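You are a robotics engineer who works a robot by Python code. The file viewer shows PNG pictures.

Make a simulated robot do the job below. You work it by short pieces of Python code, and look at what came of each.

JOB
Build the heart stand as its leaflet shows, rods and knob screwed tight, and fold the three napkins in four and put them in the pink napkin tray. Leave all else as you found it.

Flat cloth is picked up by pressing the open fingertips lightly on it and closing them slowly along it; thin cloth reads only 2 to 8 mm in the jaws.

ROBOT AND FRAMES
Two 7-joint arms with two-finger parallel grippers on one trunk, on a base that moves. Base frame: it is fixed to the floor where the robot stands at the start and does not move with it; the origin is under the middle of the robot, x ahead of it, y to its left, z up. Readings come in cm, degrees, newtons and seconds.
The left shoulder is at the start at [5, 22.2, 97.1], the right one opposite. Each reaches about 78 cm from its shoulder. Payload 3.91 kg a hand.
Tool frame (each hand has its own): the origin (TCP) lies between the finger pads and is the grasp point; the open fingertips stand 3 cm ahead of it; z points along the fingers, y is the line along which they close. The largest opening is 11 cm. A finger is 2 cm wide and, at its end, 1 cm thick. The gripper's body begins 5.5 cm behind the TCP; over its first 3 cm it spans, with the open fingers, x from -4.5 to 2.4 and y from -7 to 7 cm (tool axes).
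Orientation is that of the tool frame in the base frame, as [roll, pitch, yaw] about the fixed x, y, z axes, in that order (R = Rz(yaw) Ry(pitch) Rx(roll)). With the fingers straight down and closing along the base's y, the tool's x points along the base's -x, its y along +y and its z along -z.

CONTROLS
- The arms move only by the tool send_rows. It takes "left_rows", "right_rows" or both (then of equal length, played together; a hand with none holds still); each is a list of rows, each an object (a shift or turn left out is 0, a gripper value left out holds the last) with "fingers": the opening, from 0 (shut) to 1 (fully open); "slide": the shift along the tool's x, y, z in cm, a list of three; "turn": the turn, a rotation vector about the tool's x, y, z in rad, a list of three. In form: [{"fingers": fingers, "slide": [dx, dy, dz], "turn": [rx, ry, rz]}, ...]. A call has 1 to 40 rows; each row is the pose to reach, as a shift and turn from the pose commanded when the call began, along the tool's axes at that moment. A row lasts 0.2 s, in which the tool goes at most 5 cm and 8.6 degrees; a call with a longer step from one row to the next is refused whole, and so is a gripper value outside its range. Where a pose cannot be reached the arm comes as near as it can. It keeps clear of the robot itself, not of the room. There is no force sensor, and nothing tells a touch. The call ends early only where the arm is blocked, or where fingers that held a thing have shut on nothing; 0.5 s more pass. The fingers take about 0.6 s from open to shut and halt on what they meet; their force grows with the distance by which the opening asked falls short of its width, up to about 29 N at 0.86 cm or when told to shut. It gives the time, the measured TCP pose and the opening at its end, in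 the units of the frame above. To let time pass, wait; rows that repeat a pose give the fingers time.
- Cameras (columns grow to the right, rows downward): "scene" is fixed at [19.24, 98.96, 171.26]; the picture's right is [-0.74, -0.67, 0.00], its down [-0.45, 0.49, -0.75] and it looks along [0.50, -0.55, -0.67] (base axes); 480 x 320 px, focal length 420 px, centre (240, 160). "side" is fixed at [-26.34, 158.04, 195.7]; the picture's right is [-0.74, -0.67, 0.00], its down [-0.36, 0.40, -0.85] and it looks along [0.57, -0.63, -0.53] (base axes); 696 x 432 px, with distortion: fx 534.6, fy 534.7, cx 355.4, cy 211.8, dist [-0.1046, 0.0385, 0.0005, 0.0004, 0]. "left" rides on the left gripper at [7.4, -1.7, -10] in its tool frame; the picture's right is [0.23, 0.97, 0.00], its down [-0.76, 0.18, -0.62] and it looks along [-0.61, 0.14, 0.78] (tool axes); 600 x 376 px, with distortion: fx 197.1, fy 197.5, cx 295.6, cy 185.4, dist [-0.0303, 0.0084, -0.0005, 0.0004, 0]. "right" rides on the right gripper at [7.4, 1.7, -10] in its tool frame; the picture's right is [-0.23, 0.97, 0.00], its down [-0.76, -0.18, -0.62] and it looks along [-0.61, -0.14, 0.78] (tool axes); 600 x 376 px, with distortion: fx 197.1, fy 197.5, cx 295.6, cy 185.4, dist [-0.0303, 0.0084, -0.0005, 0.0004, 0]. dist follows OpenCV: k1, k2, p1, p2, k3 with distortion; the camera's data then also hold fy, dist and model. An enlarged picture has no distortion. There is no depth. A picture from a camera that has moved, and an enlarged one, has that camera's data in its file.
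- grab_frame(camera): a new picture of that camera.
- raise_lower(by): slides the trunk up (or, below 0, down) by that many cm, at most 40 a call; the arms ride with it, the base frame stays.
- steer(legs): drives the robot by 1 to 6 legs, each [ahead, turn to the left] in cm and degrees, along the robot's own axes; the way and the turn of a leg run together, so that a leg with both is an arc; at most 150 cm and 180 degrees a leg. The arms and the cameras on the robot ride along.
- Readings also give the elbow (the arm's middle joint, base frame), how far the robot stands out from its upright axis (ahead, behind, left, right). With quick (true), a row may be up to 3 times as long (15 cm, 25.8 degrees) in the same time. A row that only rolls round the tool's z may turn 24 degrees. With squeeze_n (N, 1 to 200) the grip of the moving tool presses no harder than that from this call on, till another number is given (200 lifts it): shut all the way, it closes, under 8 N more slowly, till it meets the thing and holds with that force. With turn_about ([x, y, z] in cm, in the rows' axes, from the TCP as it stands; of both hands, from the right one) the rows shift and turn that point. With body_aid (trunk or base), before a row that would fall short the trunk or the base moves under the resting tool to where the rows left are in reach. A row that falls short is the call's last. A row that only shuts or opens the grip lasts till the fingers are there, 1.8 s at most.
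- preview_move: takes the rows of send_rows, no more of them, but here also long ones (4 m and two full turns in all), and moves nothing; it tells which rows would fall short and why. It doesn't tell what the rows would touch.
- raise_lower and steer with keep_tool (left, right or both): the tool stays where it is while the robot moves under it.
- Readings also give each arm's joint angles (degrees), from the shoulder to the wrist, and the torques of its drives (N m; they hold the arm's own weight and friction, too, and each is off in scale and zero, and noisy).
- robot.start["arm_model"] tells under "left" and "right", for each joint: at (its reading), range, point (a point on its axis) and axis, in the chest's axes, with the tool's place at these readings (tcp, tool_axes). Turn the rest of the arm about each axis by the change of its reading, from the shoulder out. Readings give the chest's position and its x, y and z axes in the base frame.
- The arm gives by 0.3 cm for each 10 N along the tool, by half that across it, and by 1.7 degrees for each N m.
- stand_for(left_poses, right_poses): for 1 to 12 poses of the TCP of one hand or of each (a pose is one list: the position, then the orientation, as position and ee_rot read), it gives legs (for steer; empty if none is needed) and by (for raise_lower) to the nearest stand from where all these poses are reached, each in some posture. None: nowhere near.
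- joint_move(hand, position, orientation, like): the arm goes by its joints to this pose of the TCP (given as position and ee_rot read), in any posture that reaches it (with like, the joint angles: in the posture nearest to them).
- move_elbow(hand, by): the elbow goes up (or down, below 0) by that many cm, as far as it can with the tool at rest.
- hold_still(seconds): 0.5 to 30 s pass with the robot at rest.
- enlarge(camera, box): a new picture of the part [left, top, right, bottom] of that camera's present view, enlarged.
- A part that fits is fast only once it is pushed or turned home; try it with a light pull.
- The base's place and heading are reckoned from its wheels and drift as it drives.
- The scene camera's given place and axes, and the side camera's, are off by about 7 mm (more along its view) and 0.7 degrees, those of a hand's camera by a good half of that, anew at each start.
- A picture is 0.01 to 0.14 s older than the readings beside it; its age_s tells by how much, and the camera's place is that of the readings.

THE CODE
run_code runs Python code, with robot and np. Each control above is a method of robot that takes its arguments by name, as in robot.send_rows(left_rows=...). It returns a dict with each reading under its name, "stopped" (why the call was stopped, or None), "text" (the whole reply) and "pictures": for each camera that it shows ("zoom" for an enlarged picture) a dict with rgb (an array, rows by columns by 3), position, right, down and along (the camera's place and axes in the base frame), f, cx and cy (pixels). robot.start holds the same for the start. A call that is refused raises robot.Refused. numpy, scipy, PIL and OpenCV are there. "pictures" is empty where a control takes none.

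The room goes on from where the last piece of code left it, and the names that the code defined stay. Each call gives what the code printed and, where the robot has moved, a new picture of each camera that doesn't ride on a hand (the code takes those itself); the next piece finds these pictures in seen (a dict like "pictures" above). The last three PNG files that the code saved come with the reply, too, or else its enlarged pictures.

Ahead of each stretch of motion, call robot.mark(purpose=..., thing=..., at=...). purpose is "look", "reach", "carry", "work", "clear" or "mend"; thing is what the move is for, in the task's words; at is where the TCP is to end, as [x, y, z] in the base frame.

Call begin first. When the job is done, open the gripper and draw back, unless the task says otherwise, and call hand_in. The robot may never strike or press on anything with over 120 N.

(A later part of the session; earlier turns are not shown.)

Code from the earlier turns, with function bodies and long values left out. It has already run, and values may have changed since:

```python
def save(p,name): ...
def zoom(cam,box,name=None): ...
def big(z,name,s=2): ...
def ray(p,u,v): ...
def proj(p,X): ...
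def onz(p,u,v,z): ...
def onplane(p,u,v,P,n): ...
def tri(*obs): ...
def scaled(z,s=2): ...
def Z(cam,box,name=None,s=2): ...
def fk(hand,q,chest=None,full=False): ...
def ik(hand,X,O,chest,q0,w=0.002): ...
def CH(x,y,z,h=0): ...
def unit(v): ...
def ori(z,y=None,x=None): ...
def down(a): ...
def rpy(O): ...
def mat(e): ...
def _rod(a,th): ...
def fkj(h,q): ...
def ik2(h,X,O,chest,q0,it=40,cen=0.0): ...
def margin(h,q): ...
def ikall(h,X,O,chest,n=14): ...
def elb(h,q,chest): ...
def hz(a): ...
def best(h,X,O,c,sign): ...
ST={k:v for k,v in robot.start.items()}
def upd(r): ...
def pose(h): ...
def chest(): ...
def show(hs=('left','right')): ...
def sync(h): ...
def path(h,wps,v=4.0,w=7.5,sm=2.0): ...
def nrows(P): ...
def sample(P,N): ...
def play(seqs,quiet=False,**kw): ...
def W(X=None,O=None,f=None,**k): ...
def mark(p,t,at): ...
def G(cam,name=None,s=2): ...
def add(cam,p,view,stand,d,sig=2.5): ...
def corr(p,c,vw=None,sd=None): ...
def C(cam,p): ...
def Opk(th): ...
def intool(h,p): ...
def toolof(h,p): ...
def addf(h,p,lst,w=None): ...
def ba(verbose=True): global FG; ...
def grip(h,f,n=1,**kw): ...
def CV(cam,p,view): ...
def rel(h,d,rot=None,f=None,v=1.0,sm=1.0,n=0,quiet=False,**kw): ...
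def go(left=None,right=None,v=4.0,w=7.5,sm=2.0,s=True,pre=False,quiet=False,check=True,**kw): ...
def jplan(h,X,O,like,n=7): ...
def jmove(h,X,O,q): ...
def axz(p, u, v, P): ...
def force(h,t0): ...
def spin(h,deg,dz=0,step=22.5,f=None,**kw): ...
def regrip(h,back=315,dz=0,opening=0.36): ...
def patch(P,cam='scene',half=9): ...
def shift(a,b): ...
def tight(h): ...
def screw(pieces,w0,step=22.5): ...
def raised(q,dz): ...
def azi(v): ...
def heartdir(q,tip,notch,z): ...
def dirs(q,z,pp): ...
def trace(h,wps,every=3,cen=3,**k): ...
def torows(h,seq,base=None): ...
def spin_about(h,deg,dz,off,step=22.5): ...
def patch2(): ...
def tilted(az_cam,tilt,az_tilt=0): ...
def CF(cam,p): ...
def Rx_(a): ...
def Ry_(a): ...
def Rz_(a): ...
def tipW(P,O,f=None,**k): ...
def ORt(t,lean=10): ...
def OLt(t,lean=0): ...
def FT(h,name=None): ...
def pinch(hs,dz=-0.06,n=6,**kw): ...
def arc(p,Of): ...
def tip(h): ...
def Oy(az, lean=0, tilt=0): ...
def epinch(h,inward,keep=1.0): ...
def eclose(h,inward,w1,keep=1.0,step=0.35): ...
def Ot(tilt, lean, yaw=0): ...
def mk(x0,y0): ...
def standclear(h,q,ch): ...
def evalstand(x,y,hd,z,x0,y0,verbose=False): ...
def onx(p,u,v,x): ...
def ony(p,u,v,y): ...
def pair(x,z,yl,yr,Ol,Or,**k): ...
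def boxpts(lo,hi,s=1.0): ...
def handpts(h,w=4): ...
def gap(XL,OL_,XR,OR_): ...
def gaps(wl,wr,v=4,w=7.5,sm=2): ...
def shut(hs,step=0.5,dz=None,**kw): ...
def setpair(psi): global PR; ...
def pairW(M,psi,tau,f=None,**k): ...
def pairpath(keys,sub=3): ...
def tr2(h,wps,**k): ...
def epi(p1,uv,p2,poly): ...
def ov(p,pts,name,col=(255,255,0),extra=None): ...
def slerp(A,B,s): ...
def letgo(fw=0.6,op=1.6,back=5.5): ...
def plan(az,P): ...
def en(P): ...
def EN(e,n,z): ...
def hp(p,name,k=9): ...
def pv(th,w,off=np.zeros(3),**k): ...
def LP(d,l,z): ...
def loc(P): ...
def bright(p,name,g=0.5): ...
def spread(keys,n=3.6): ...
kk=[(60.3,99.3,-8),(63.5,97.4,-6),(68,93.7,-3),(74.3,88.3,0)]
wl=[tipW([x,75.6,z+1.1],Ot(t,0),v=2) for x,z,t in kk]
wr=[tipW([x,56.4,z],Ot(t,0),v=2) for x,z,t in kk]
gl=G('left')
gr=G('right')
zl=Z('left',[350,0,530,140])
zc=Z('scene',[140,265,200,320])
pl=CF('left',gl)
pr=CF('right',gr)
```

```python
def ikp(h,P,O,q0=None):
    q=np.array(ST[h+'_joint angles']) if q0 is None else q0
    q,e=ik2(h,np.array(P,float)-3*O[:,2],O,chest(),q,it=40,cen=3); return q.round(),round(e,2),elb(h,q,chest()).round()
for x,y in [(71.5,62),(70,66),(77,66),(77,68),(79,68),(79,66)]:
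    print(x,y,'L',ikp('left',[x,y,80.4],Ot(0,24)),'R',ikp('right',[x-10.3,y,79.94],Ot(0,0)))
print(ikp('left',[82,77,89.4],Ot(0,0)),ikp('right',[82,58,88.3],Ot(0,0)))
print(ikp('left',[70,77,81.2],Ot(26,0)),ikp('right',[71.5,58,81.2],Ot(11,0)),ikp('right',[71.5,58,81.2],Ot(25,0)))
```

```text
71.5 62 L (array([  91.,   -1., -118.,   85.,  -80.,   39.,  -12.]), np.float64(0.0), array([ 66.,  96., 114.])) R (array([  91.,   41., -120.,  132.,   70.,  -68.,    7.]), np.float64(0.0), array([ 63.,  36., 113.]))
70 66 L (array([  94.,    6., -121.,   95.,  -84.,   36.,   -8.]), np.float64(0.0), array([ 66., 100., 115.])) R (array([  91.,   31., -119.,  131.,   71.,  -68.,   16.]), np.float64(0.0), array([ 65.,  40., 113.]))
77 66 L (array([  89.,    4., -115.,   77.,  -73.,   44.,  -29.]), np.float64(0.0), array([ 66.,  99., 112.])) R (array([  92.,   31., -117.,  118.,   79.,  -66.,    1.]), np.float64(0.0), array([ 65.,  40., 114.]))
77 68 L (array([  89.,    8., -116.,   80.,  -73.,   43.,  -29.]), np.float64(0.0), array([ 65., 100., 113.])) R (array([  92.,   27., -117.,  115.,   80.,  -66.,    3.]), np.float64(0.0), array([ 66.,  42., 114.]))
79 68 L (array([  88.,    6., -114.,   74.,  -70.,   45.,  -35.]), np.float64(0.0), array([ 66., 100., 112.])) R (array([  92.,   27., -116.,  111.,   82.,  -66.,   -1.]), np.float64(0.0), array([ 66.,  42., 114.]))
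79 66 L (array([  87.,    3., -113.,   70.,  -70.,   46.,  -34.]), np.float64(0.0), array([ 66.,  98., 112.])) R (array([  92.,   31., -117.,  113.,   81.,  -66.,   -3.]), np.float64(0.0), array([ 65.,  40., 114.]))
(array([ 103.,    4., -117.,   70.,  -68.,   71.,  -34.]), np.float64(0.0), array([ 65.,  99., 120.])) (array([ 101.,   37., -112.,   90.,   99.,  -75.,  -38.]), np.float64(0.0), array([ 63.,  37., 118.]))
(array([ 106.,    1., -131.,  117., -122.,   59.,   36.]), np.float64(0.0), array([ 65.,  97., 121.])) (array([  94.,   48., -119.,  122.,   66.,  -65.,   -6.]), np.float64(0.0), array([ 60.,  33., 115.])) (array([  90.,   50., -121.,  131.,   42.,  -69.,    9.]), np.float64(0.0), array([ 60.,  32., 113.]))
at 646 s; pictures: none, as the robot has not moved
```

```python
wl=[tipW([75.3,75.9,93.6],Ot(0,0),v=2),tipW([79.5,76.4,96.0],Ot(-4,0),v=2)]
wr=[tipW([75.3,56.7,92.2],Ot(0,0),v=2),tipW([79.2,57.2,94.2],Ot(-4,0),v=2)]
tr2('right',wr)
mark('mend','pull out the tucked corner of the red napkin',[79.7,76.4,99])
r=go(left=wl,right=wr,sm=1.5)
```

```text
right stand clearance 13.0 end q [ 107.   41. -110.   94.  106.  -83.  -38.] 0.0
left [79.63, 76.37, 99.0] [176.4, 0.0, -90.0] w 0.18 q [113.4, 3.9, -118.2, 72.7, -55.6, 76.2, -35.2] tq [14.25, 1.72, 3.69, -3.81, 0.0, -0.1, -0.02] elb [63.6, 98.5, 124.8]
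right [79.45, 57.25, 97.2] [176.0, -0.2, -89.8] w 0.21 q [110.2, 39.5, -114.1, 93.7, 108.0, -81.1, -38.4] tq [11.03, -2.37, 5.92, -0.97, 0.02, 0.05, 0.07] elb [61.9, 36.1, 121.4]
t 647.7 stopped None base [32.07, 74.83, 2.7] chest [32.03, 74.38, 113.86]
left err [-0.08 -0.03  0.01] [-0.  -0.4 -0. ]
right err [0.04 0.05 0.01] [-0.2 -0.   0.2]
at 648 s; pictures: scene, side
```

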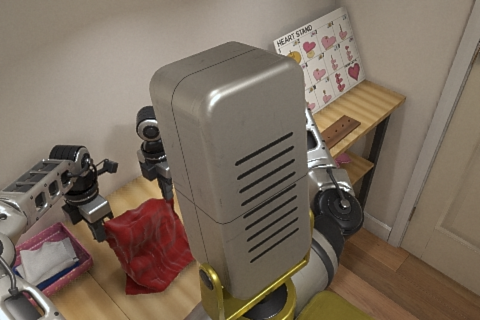

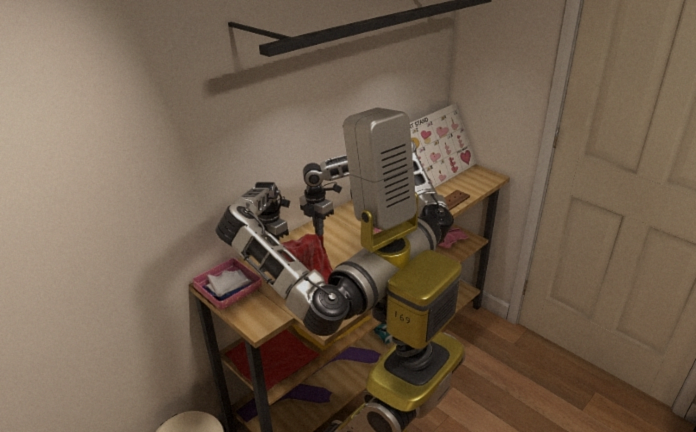

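```python
zc=Z('scene',[90,180,220,310]); bright(zc,'zc.png',0.7)
gl=G('left'); bright(gl,'gl.png',0.7)
gr=G('right'); bright(gr,'gr.png',0.7)
```

```text
at 648 s; pictures: zc.png, gl.png, gr.png
```

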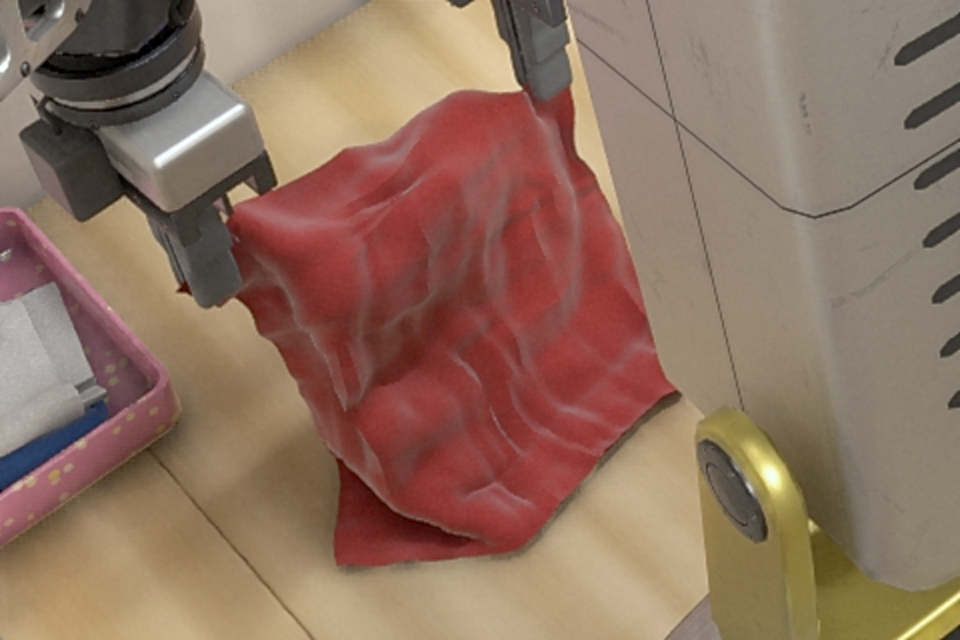

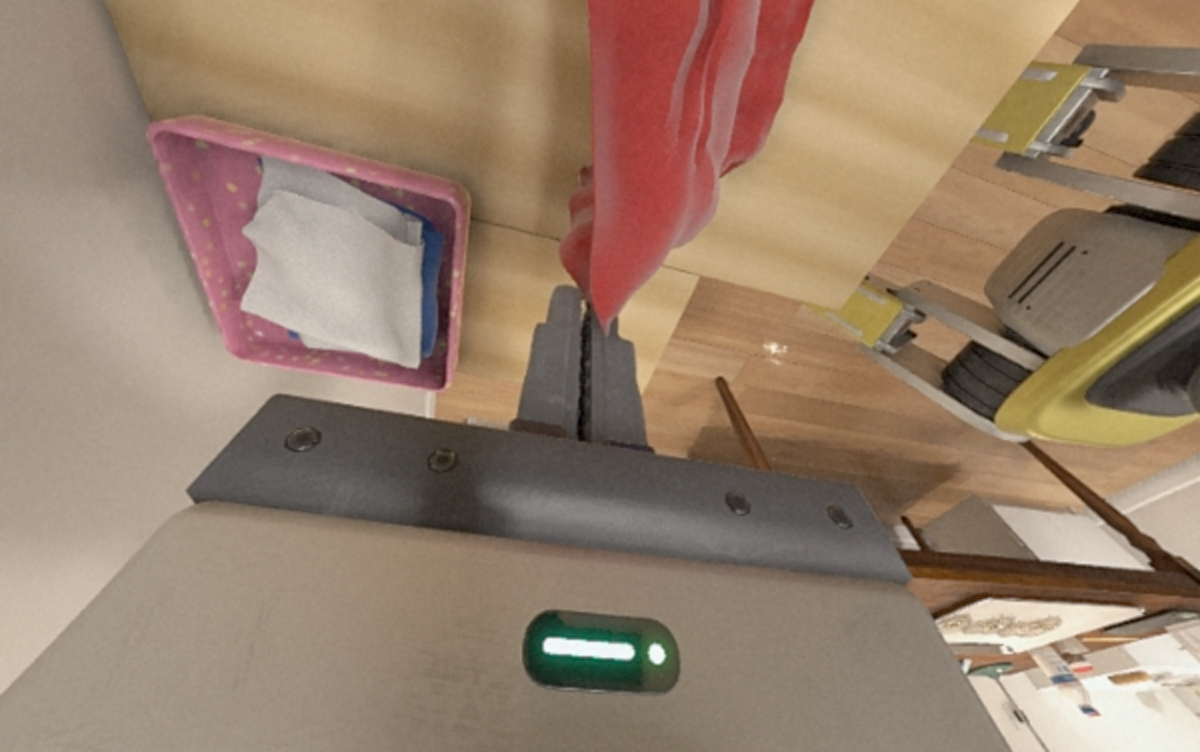

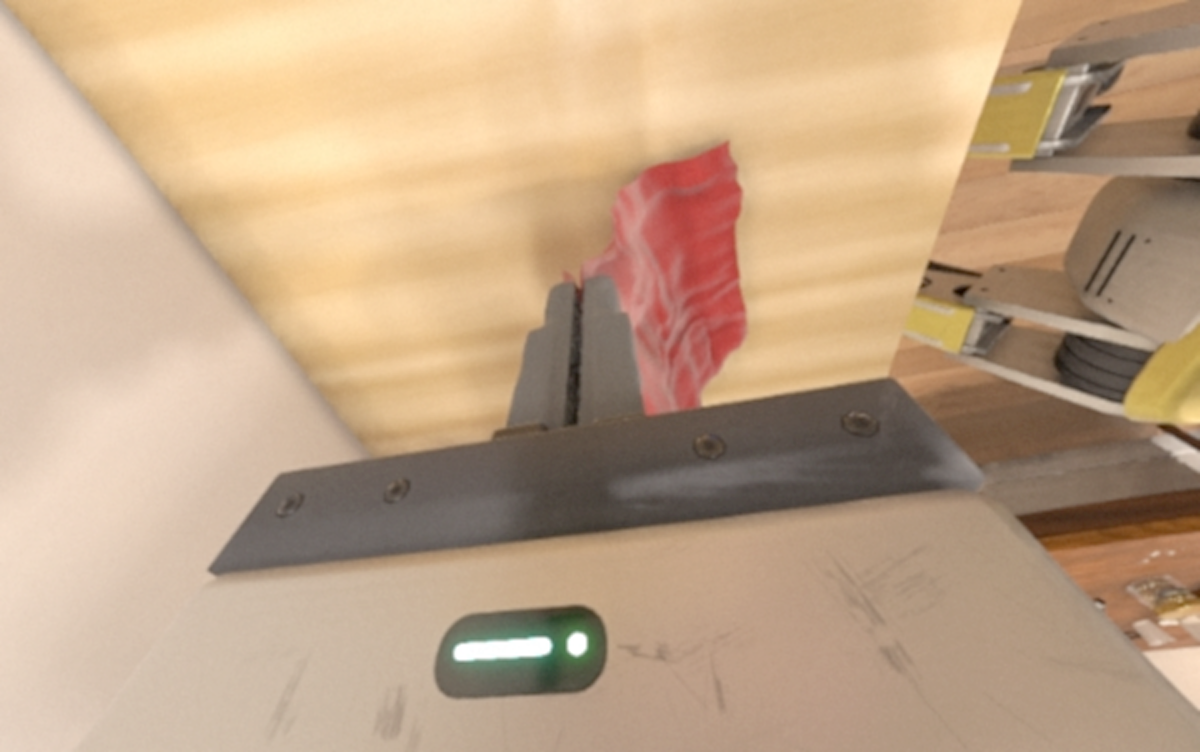

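```python
wl=[tipW([80.6,76.2,100.5],Ot(0,0),v=2),tipW([80.5,75.9,102.6],Ot(4,0),v=2)]
wr=[tipW([80.6,57.0,99.3],Ot(0,0),v=2),tipW([80.5,56.7,101.8],Ot(4,0),v=2)]
tr2('right',wr)
mark('mend','lift the red napkin clear to lay it anew',[80.3,75.9,105.6])
r=go(left=wl,right=wr,sm=1.5)
```

```text
right stand clearance 15.0 end q [ 117.   42. -108.   96.  106.  -86.  -37.] 0.0
left [80.38, 75.96, 105.55] [-176.6, -0.1, -89.8] w 0.18 q [121.5, 4.3, -116.5, 73.8, -55.5, 77.3, -33.7] tq [13.37, 2.23, 3.77, -4.97, -0.01, 0.02, -0.09] elb [61.8, 98.6, 128.7]
right [80.3, 56.71, 104.81] [-175.9, 0.1, -90.1] w 0.21 q [119.1, 41.9, -111.5, 96.0, 107.8, -84.2, -37.3] tq [10.82, -2.28, 5.64, -0.84, -0.02, 0.1, 0.03] elb [59.8, 35.0, 124.6]
t 649.3 stopped None base [32.07, 74.83, 2.7] chest [32.04, 74.39, 113.91]
left err [ 0.09  0.06 -0.04] [-0.1  0.6  0.2]
right err [0.01 0.01 0.02] [ 0.1 -0.1 -0.1]
at 650 s; pictures: scene, side
```

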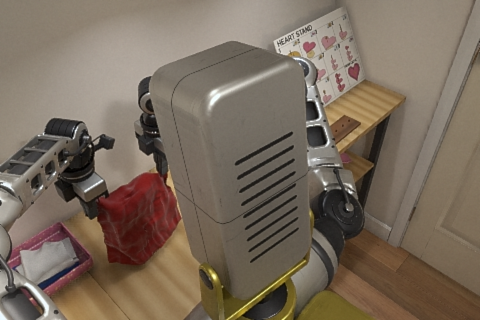

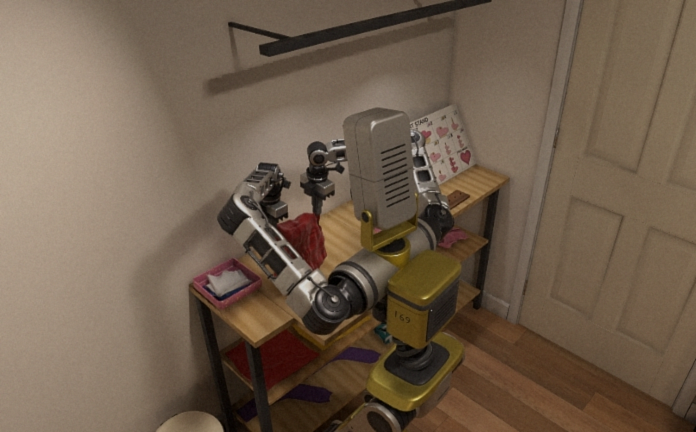

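```python
zc=Z('scene',[80,165,210,295]); bright(zc,'zc.png',0.7)
gl=G('left'); bright(gl,'gl.png',0.7)
gr=G('right'); bright(gr,'gr.png',0.7)
```

```text
at 652 s; pictures: zc.png, gl.png, gr.png
```

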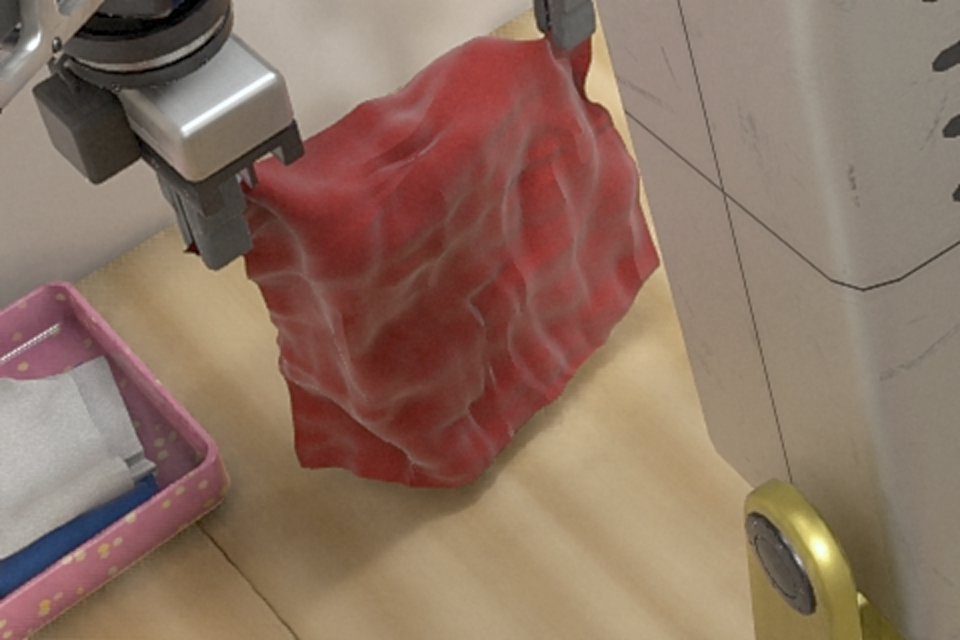

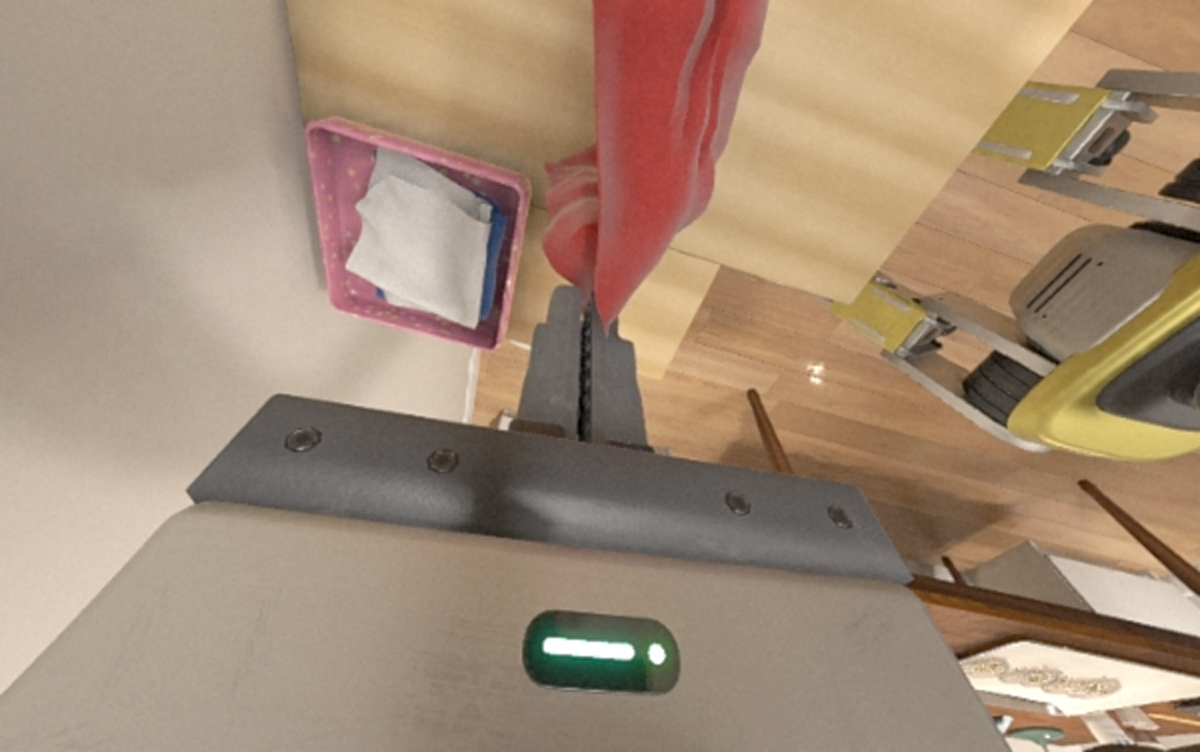

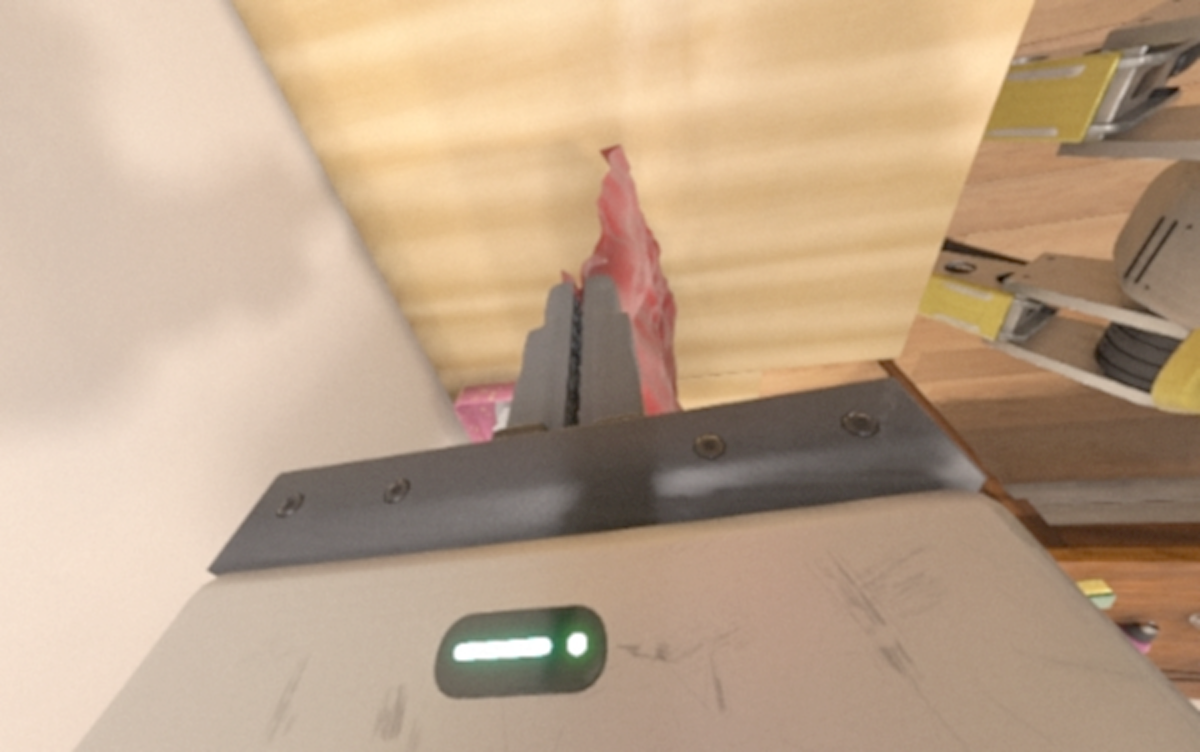

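```python
kk=[(83.0,101.6,-0.4,12),(81.0,99.7,-0.6,14),(76.5,98.2,-0.3,12),(72.5,95.8,0.2,8)]
wl=[tipW([x,75.1,z+d],Ot(t,0),v=2) for x,z,d,t in kk]
wr=[tipW([x,55.9,z],Ot(t,0),v=2) for x,z,d,t in kk]
tr2('right',wr); gaps(wl,wr)
mark('work','fold the red napkin in half',[72.1,75.1,99])
r=go(left=wl,right=wr,sm=1.5)
```

```text
right stand clearance 15.3 end q [ 114.   55. -110.  122.   94.  -79.  -21.] 0.0
gaps [np.float64(4.3), np.float64(4.3), np.float64(4.2), np.float64(4.2), np.float64(4.2), np.float64(4.2), np.float64(4.2), np.float64(4.2), np.float64(4.2), np.float64(4.2)]
left [72.06, 75.11, 98.95] [-171.6, 0.3, -90.0] w 0.18 q [126.0, 5.7, -121.1, 101.7, -64.9, 59.6, -11.5] tq [11.92, 2.56, 3.53, -4.64, -0.12, 0.0, -0.05] elb [60.5, 99.3, 130.6]
right [72.02, 55.91, 98.72] [-172.3, -0.2, -90.0] w 0.21 q [118.9, 53.2, -116.0, 122.4, 96.0, -76.6, -21.6] tq [7.76, -3.33, 5.58, -1.22, -0.15, -0.03, -0.03] elb [56.6, 30.6, 122.4]
t 654.5 stopped None base [32.07, 74.83, 2.7] chest [32.04, 74.4, 113.87]
left err [-0.02  0.01 -0.02] [ 0.3 -0.4 -0. ]
right err [-0.06  0.01 -0.05] [-0.2  0.3 -0. ]
at 655 s; pictures: scene, side
```

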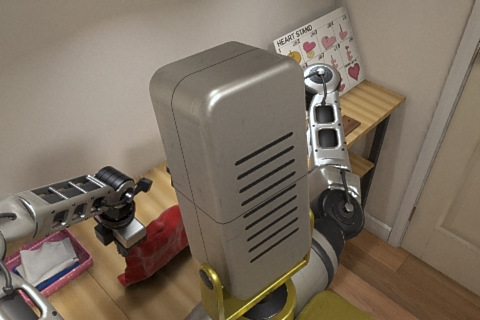

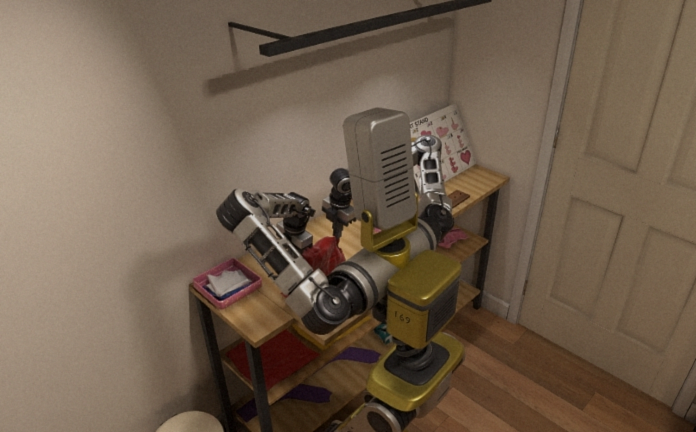

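```python
zc=Z('scene',[80,165,210,295]); bright(zc,'zc.png',0.7)
gl=G('left'); bright(gl,'gl.png',0.7)
gr=G('right'); bright(gr,'gr.png',0.7)
```

```text
at 655 s; pictures: zc.png, gl.png, gr.png
```

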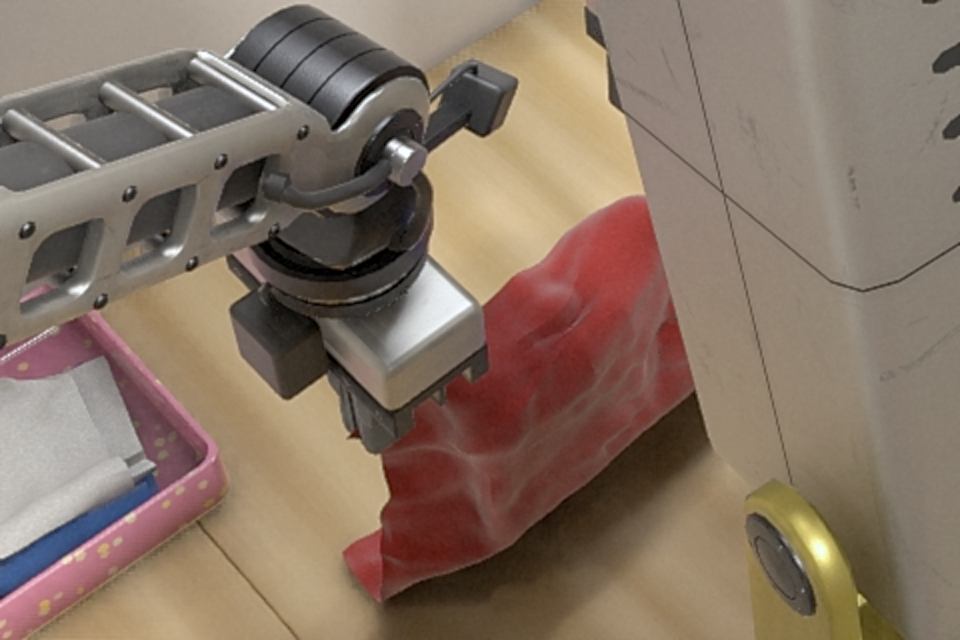

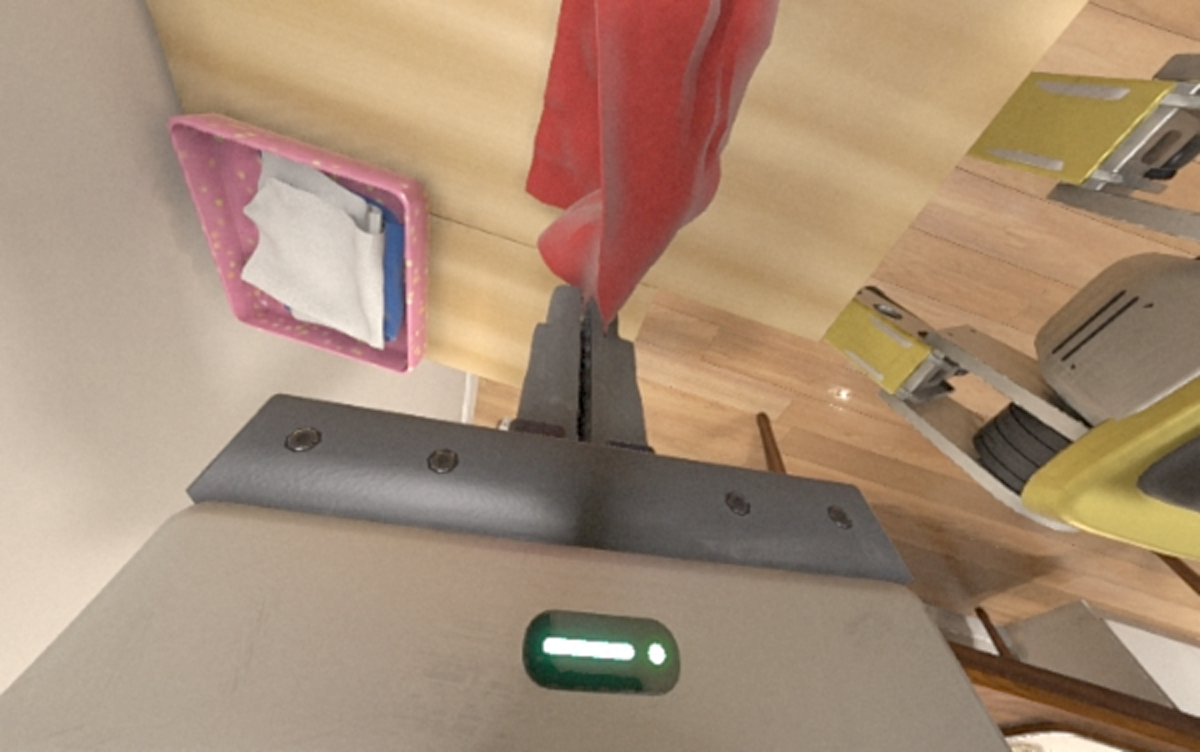

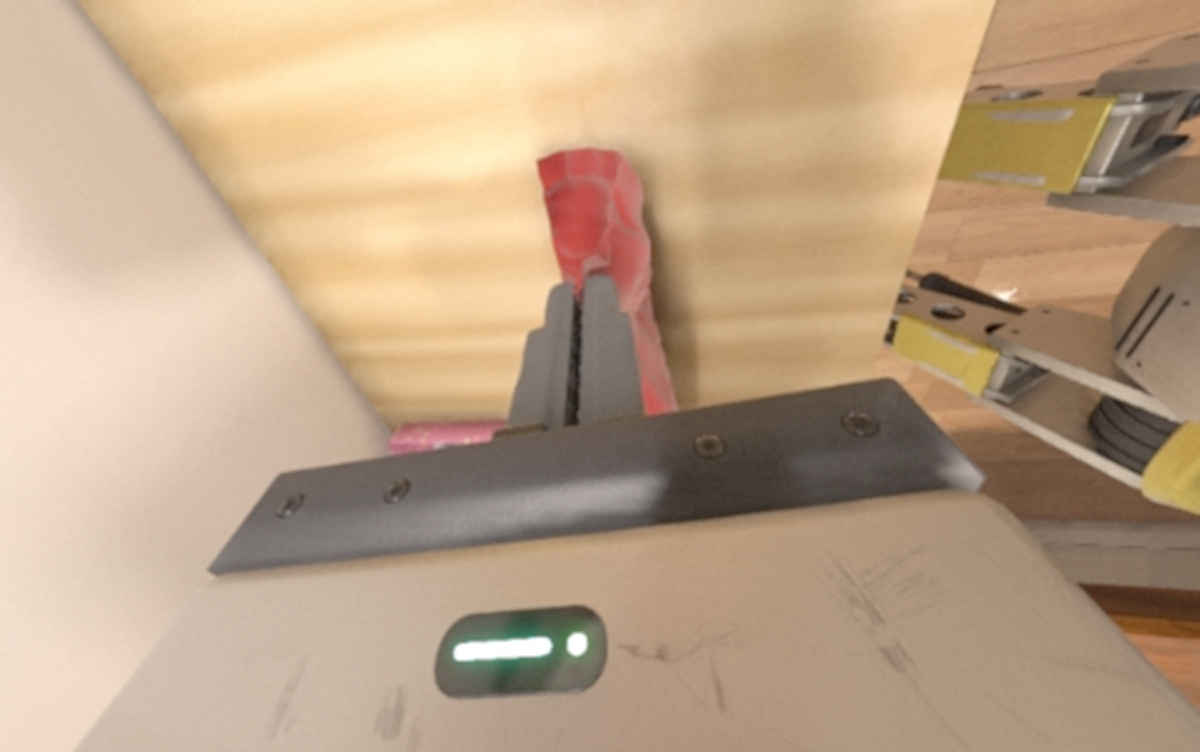

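```python
pl=CF('left',gl); pr=CF('right',gr); pc=CF('scene',zc)
print('C',tri((pl,526,190),(pc,343,552)),onz(pl,526,190,80.5),[onz(pl,*uv,80.5) for uv in [(535,140),(548,70),(562,0)]])
print('D',onz(pr,538,161,80.5),[onz(pr,*uv,80.5) for uv in [(545,200),(555,250),(570,150)]])
kk=[(68.5,92.3,0.5,4),(65.5,88.6,0.7,-4)]
wl=[tipW([x,75.1,z+d],Ot(t,0),v=2) for x,z,d,t in kk]
wr=[tipW([x,55.9,z],Ot(t,0),v=2) for x,z,d,t in kk]
tr2('right',wr); gaps(wl,wr)
mark('work','fold the red napkin in half',[65.7,75.1,92.3])
r=go(left=wl,right=wr,sm=1.5)
```

```text
C (array([78.98, 75.75, 80.72]), array([0.07, 0.07])) [78.98 75.77 80.5 ] [array([78.83, 72.52, 80.5 ]), array([78.62, 68.63, 80.5 ]), array([78.4 , 65.37, 80.5 ])]
D [77.45 53.18 80.5 ] [array([77.72, 55.68, 80.5 ]), array([78.04, 59.36, 80.5 ]), array([75.15, 52.98, 80.5 ])]
right stand clearance 12.7 end q [ 106.   56. -115.  128.   93.  -76.  -18.] 0.0
gaps [np.float64(4.1), np.float64(4.2), np.float64(4.2), np.float64(4.2), np.float64(4.2), np.float64(4.2), np.float64(4.2)]
left [65.76, 75.05, 92.32] [176.0, 0.0, -90.0] w 0.18 q [117.6, 4.9, -122.6, 106.8, -62.9, 56.5, -8.7] tq [11.39, 2.38, 3.95, -3.53, 0.18, 0.06, -0.1] elb [62.7, 99.0, 126.7]
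right [65.76, 55.87, 91.57] [175.8, 0.2, -89.9] w 0.21 q [111.0, 54.1, -121.5, 127.8, 95.4, -72.6, -18.4] tq [8.34, -2.96, 5.49, 0.12, 0.21, -0.12, -0.01] elb [57.2, 30.3, 119.6]
t 656.8 stopped None base [32.07, 74.83, 2.7] chest [32.04, 74.39, 113.87]
left err [ 0.05 -0.05  0.03] [-0.  0. -0.]
right err [ 0.05 -0.03 -0.02] [0.2 0.2 0.1]
at 657 s; pictures: scene, side
```

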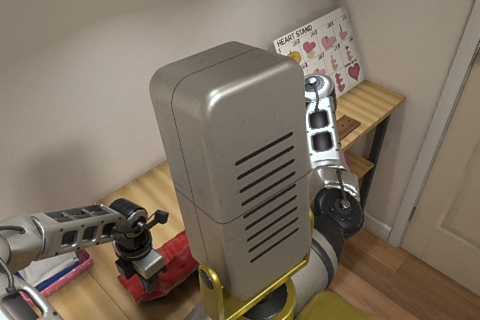

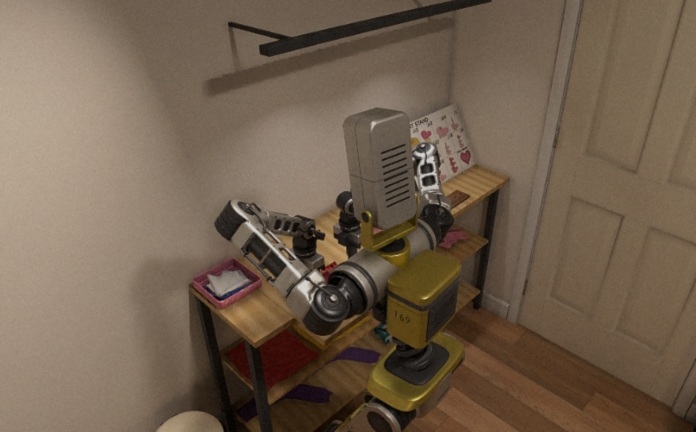

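```python
zc=Z('scene',[90,190,220,320]); bright(zc,'zc.png',0.7)
gl=G('left'); bright(gl,'gl.png',0.7)
gr=G('right'); bright(gr,'gr.png',0.7)
```

```text
at 657 s; pictures: zc.png, gl.png, gr.png
```

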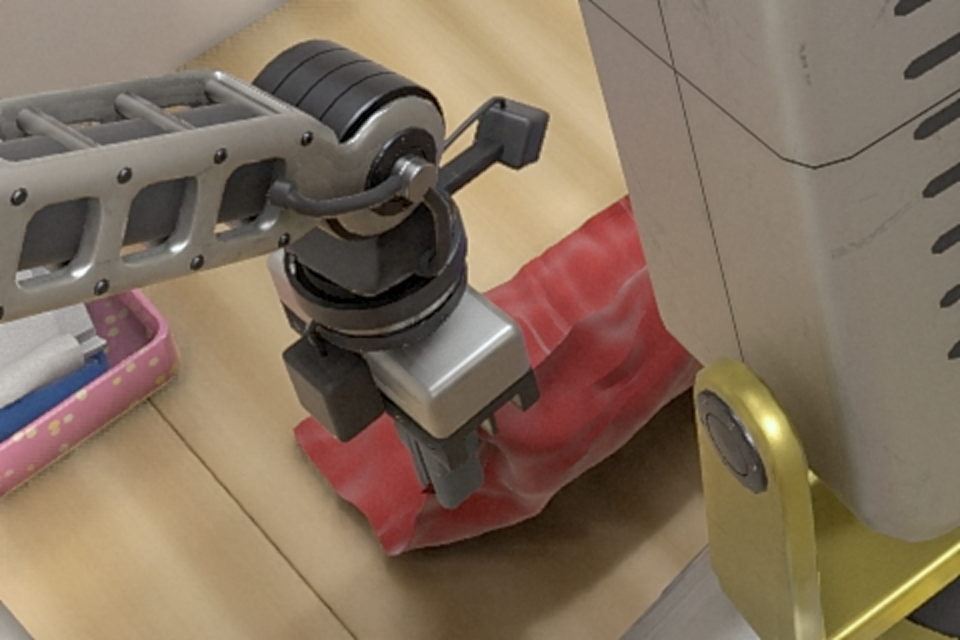

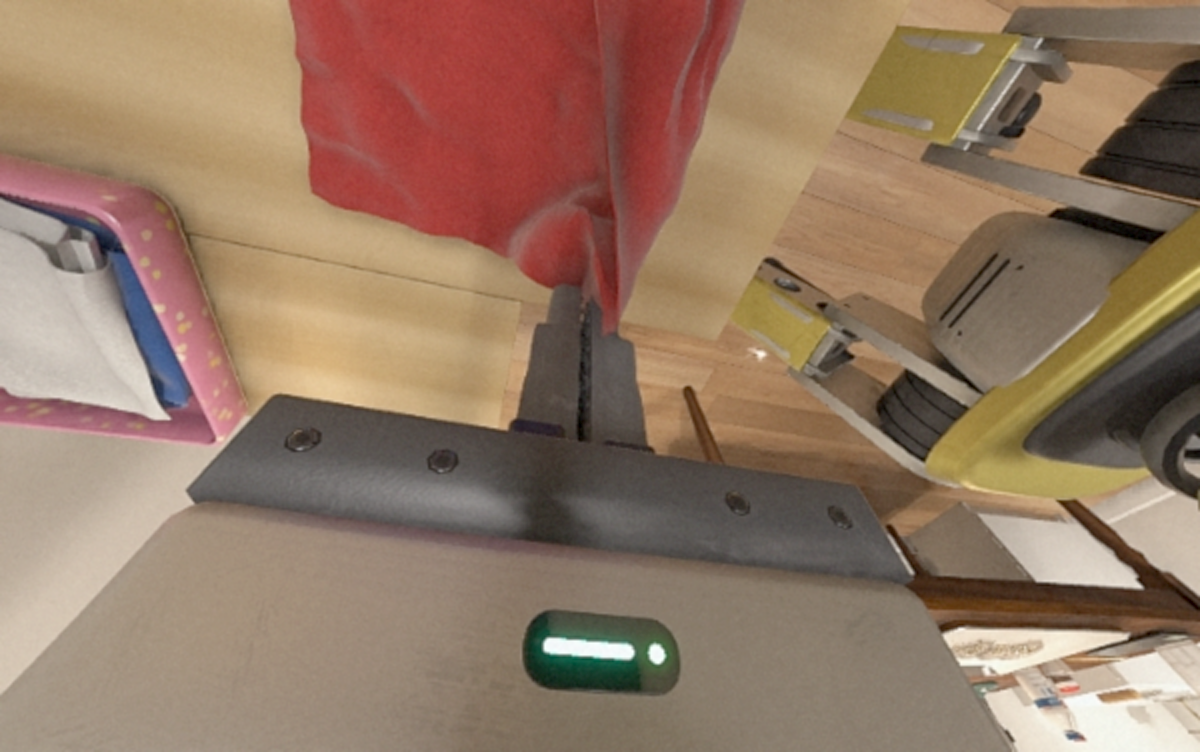

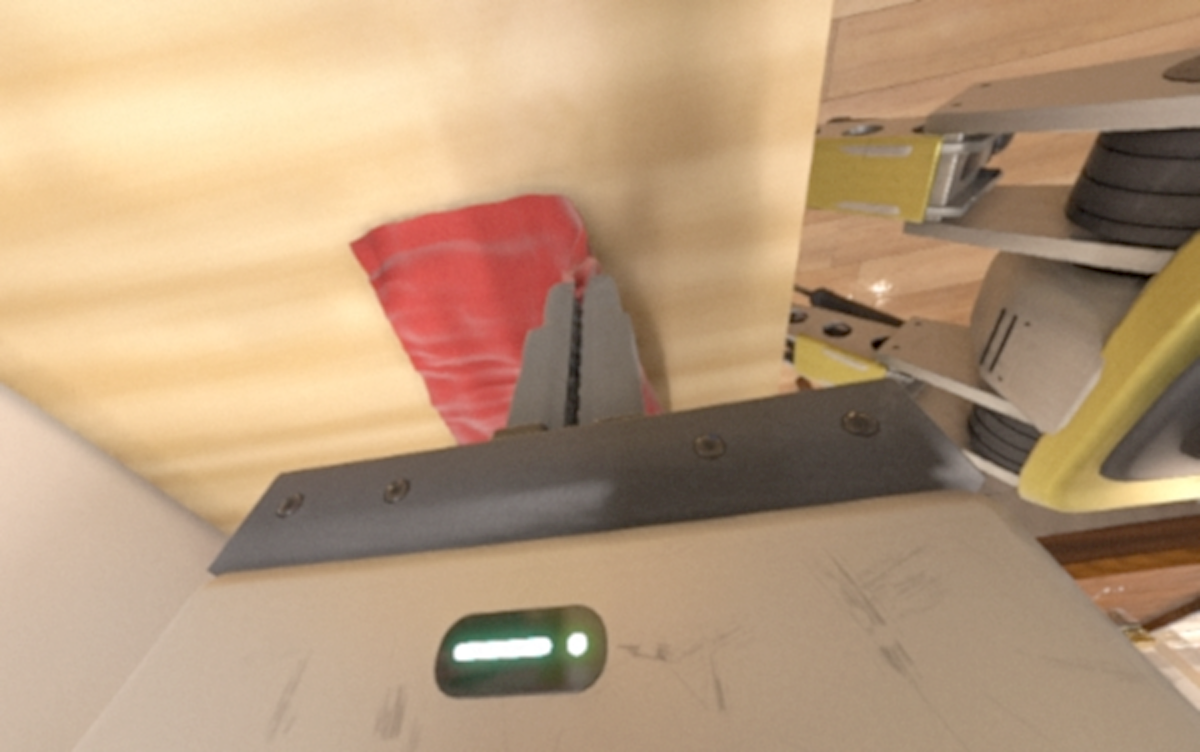

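```python
pl=CF('left',gl); pr=CF('right',gr); pc=CF('scene',zc)
print('C',tri((pl,311,192),(pc,295,432)),[onz(pl,*uv,80.6) for uv in [(311,192),(303,120),(298,60),(290,0),(400,222),(470,240)]])
print('D',[onz(pr,*uv,80.6) for uv in [(350,243),(380,300),(420,375),(457,443),(440,212),(525,196),(562,196)]])
print(tip('left'),tip('right'))
zr=Z('right',[260,105,320,165]); bright(zr,'zr.png',0.7)
zl=Z('left',[245,90,345,190]); bright(zl,'zl.png',0.7)
zs=Z('side',[300,235,370,290]); bright(zs,'zs.png',0.7)
```

```text
C (array([79.04, 75.8 , 80.5 ]), array([0.03, 0.03])) [array([79.02, 75.77, 80.6 ]), array([78.78, 72.5 , 80.6 ]), array([78.55, 70.2 , 80.6 ]), array([78.45, 68.25, 80.6 ]), array([74.75, 76.45, 80.6 ]), array([71.05, 76.71, 80.6 ])]
D [array([77.44, 53.42, 80.6 ]), array([77.7 , 56.85, 80.6 ]), array([78.11, 62.54, 80.6 ]), array([78.59, 69.42, 80.6 ]), array([72.15, 53.12, 80.6 ]), array([67.68, 53.43, 80.6 ]), array([65.86, 53.88, 80.6 ])]
[65.55 75.05 89.33] [65.54 55.88 88.58]
at 657 s; pictures: zr.png, zl.png, zs.png
```

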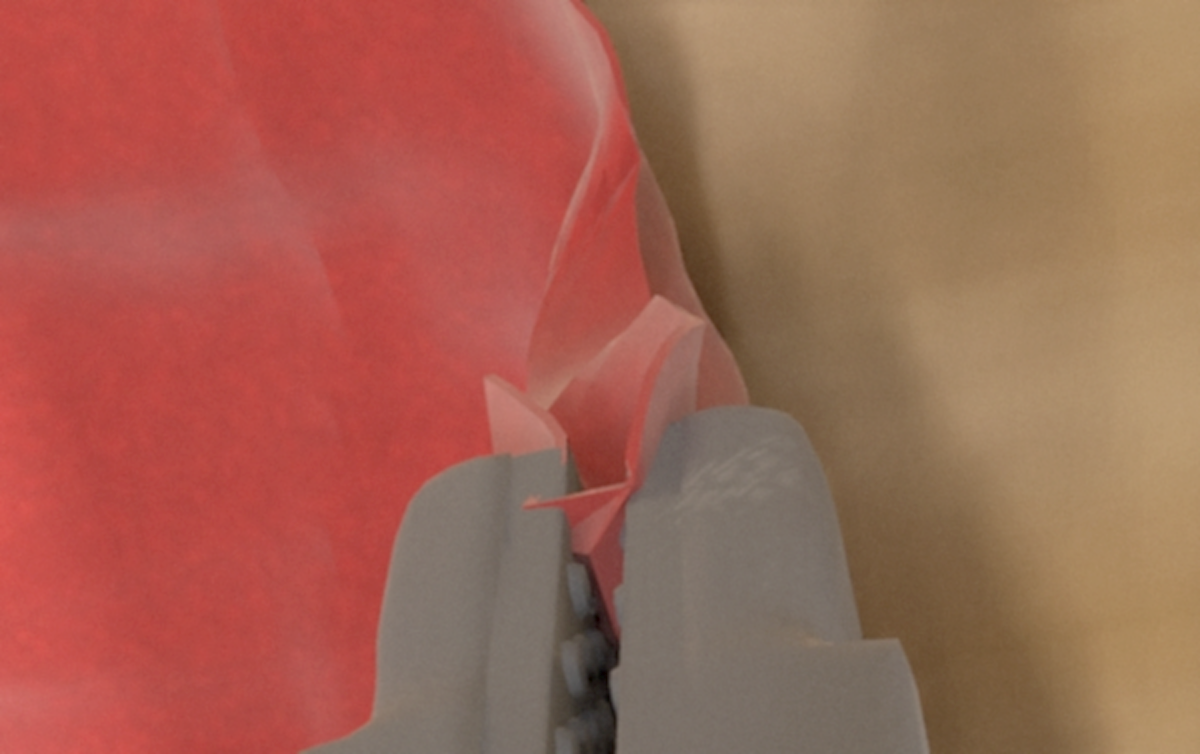

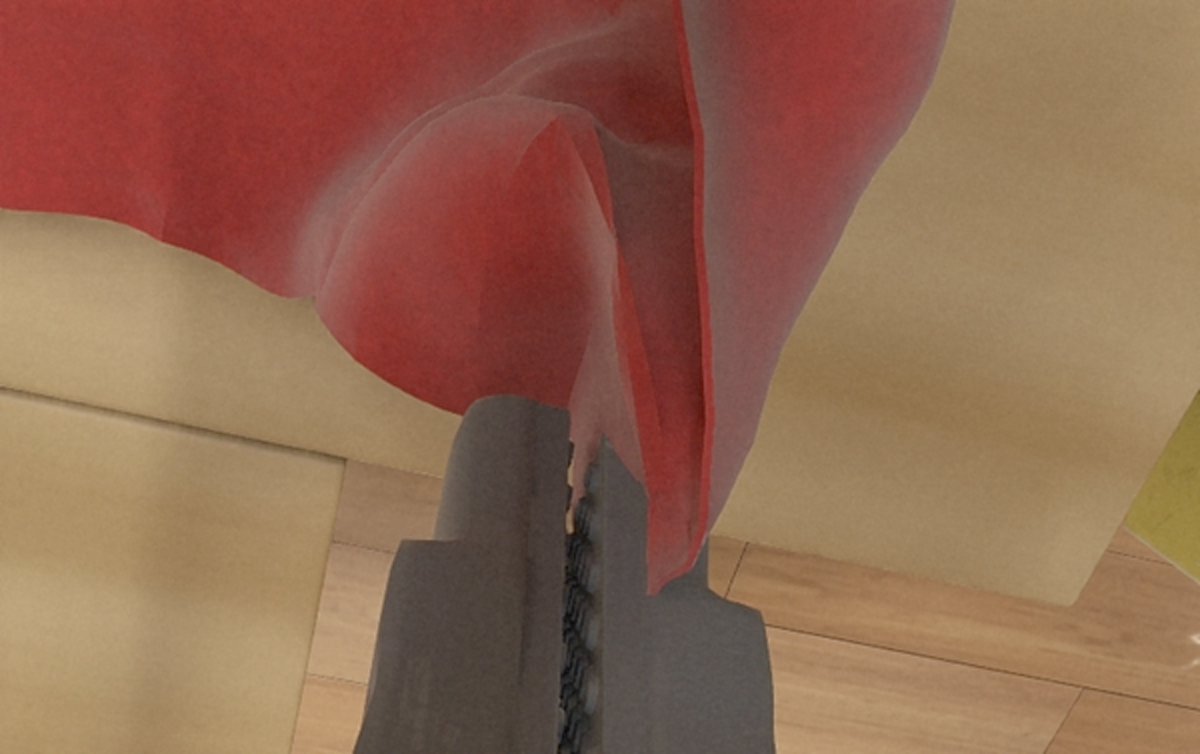

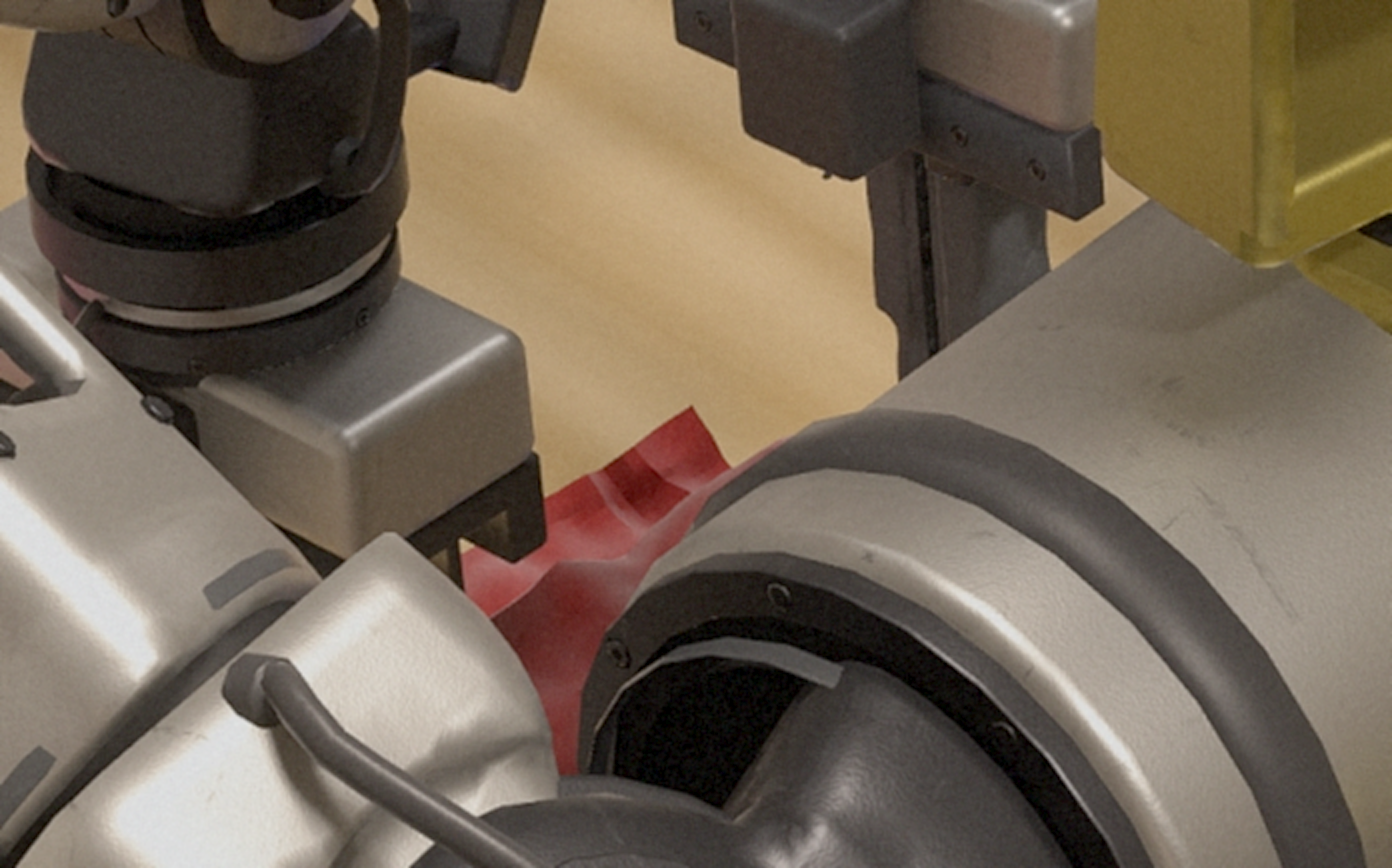

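```python
yw=-4.0
e_=np.array([np.cos(np.radians(yw)),np.sin(np.radians(yw)),0]); n_=np.array([-e_[1],e_[0],0])
wl=[tipW([70.3,75.4,87.3],Ot(-14,0,-2),v=2),tipW([73.9,75.6,84.4],Ot(-22,0,yw),v=2),tipW([75.2,75.65,82.2],Ot(-26,0,yw),v=1.5)]
wr=[tipW([69.0,55.9,86.5],Ot(-7,0,-2),v=2),tipW([71.7,55.9,84.0],Ot(-10,0,yw),v=2),tipW([72.6,55.9,82.2],Ot(-10,0,yw),v=1.5)]
for a,b,n in zip(wl,wr,(3,2.5,2)): a['n']=b['n']=n
tr2('right',wr); gaps(wl,wr); trace('left',wl)
mark('work','fold the red napkin in half',[76.7,75.6,83.8])
r=go(left=wl,right=wr,sm=1.5)
```

```text
right stand clearance 8.9 end q [  93.   46. -113.  103.   97.  -74.  -29.] 0.0
gaps [np.float64(4.2), np.float64(4.3), np.float64(4.4), np.float64(4.5), np.float64(4.6), np.float64(4.7), np.float64(4.9), np.float64(5.1), np.float64(5.2), np.float64(5.3)]
1 [66.21 75.08 92.14] [ 116.    6. -122.  105.  -63.   58.  -10.] 0.0 [ 63.  99. 126.]
4 [70.65 75.34 90.25] [ 104.    6. -118.   88.  -60.   70.  -25.] 0.0 [ 65. 100. 120.]
7 [74.95 75.52 87.03] [  93.    0. -116.   64.  -58.   83.  -41.] 0.0 [ 66.  97. 115.]
10 [76.51 75.56 84.9 ] [  87.   -4. -114.   49.  -59.   89.  -48.] 0.0 [ 66.  94. 111.]
left [76.36, 75.59, 84.82] [154.0, -0.4, -94.1] w 0.18 q [89.8, -5.4, -121.2, 50.2, -50.8, 85.7, -50.3] tq [15.25, 0.9, 2.95, -2.83, 0.25, 0.32, -0.07] elb [65.6, 93.8, 112.8]
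right [73.22, 55.88, 85.21] [170.5, 0.1, -94.1] w 0.21 q [99.5, 43.8, -121.9, 103.0, 100.6, -68.2, -29.9] tq [10.04, -2.1, 5.68, 0.29, 0.19, -0.13, -0.02] elb [61.6, 34.2, 116.6]
t 659.2 stopped None base [32.07, 74.83, 2.7] chest [32.04, 74.4, 113.89]
left err [-0.15  0.03 -0.08] [-0.4   0.03 -0.1 ]
right err [0.1  0.02 0.06] [ 0.06 -0.51 -0.1 ]
at 659 s; pictures: scene, side
```

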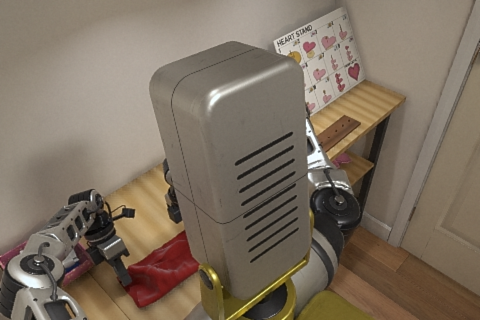

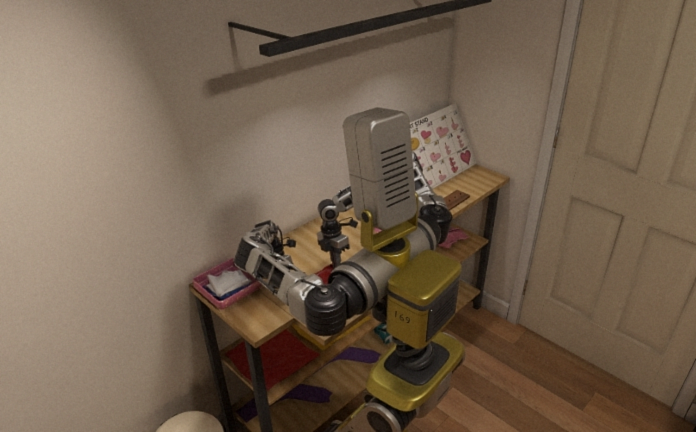

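```python
zc=Z('scene',[100,190,220,310]); bright(zc,'zc.png',0.7)
gl=G('left'); bright(gl,'gl.png',0.7)
gr=G('right'); bright(gr,'gr.png',0.7)
```

```text
at 659 s; pictures: zc.png, gl.png, gr.png
```

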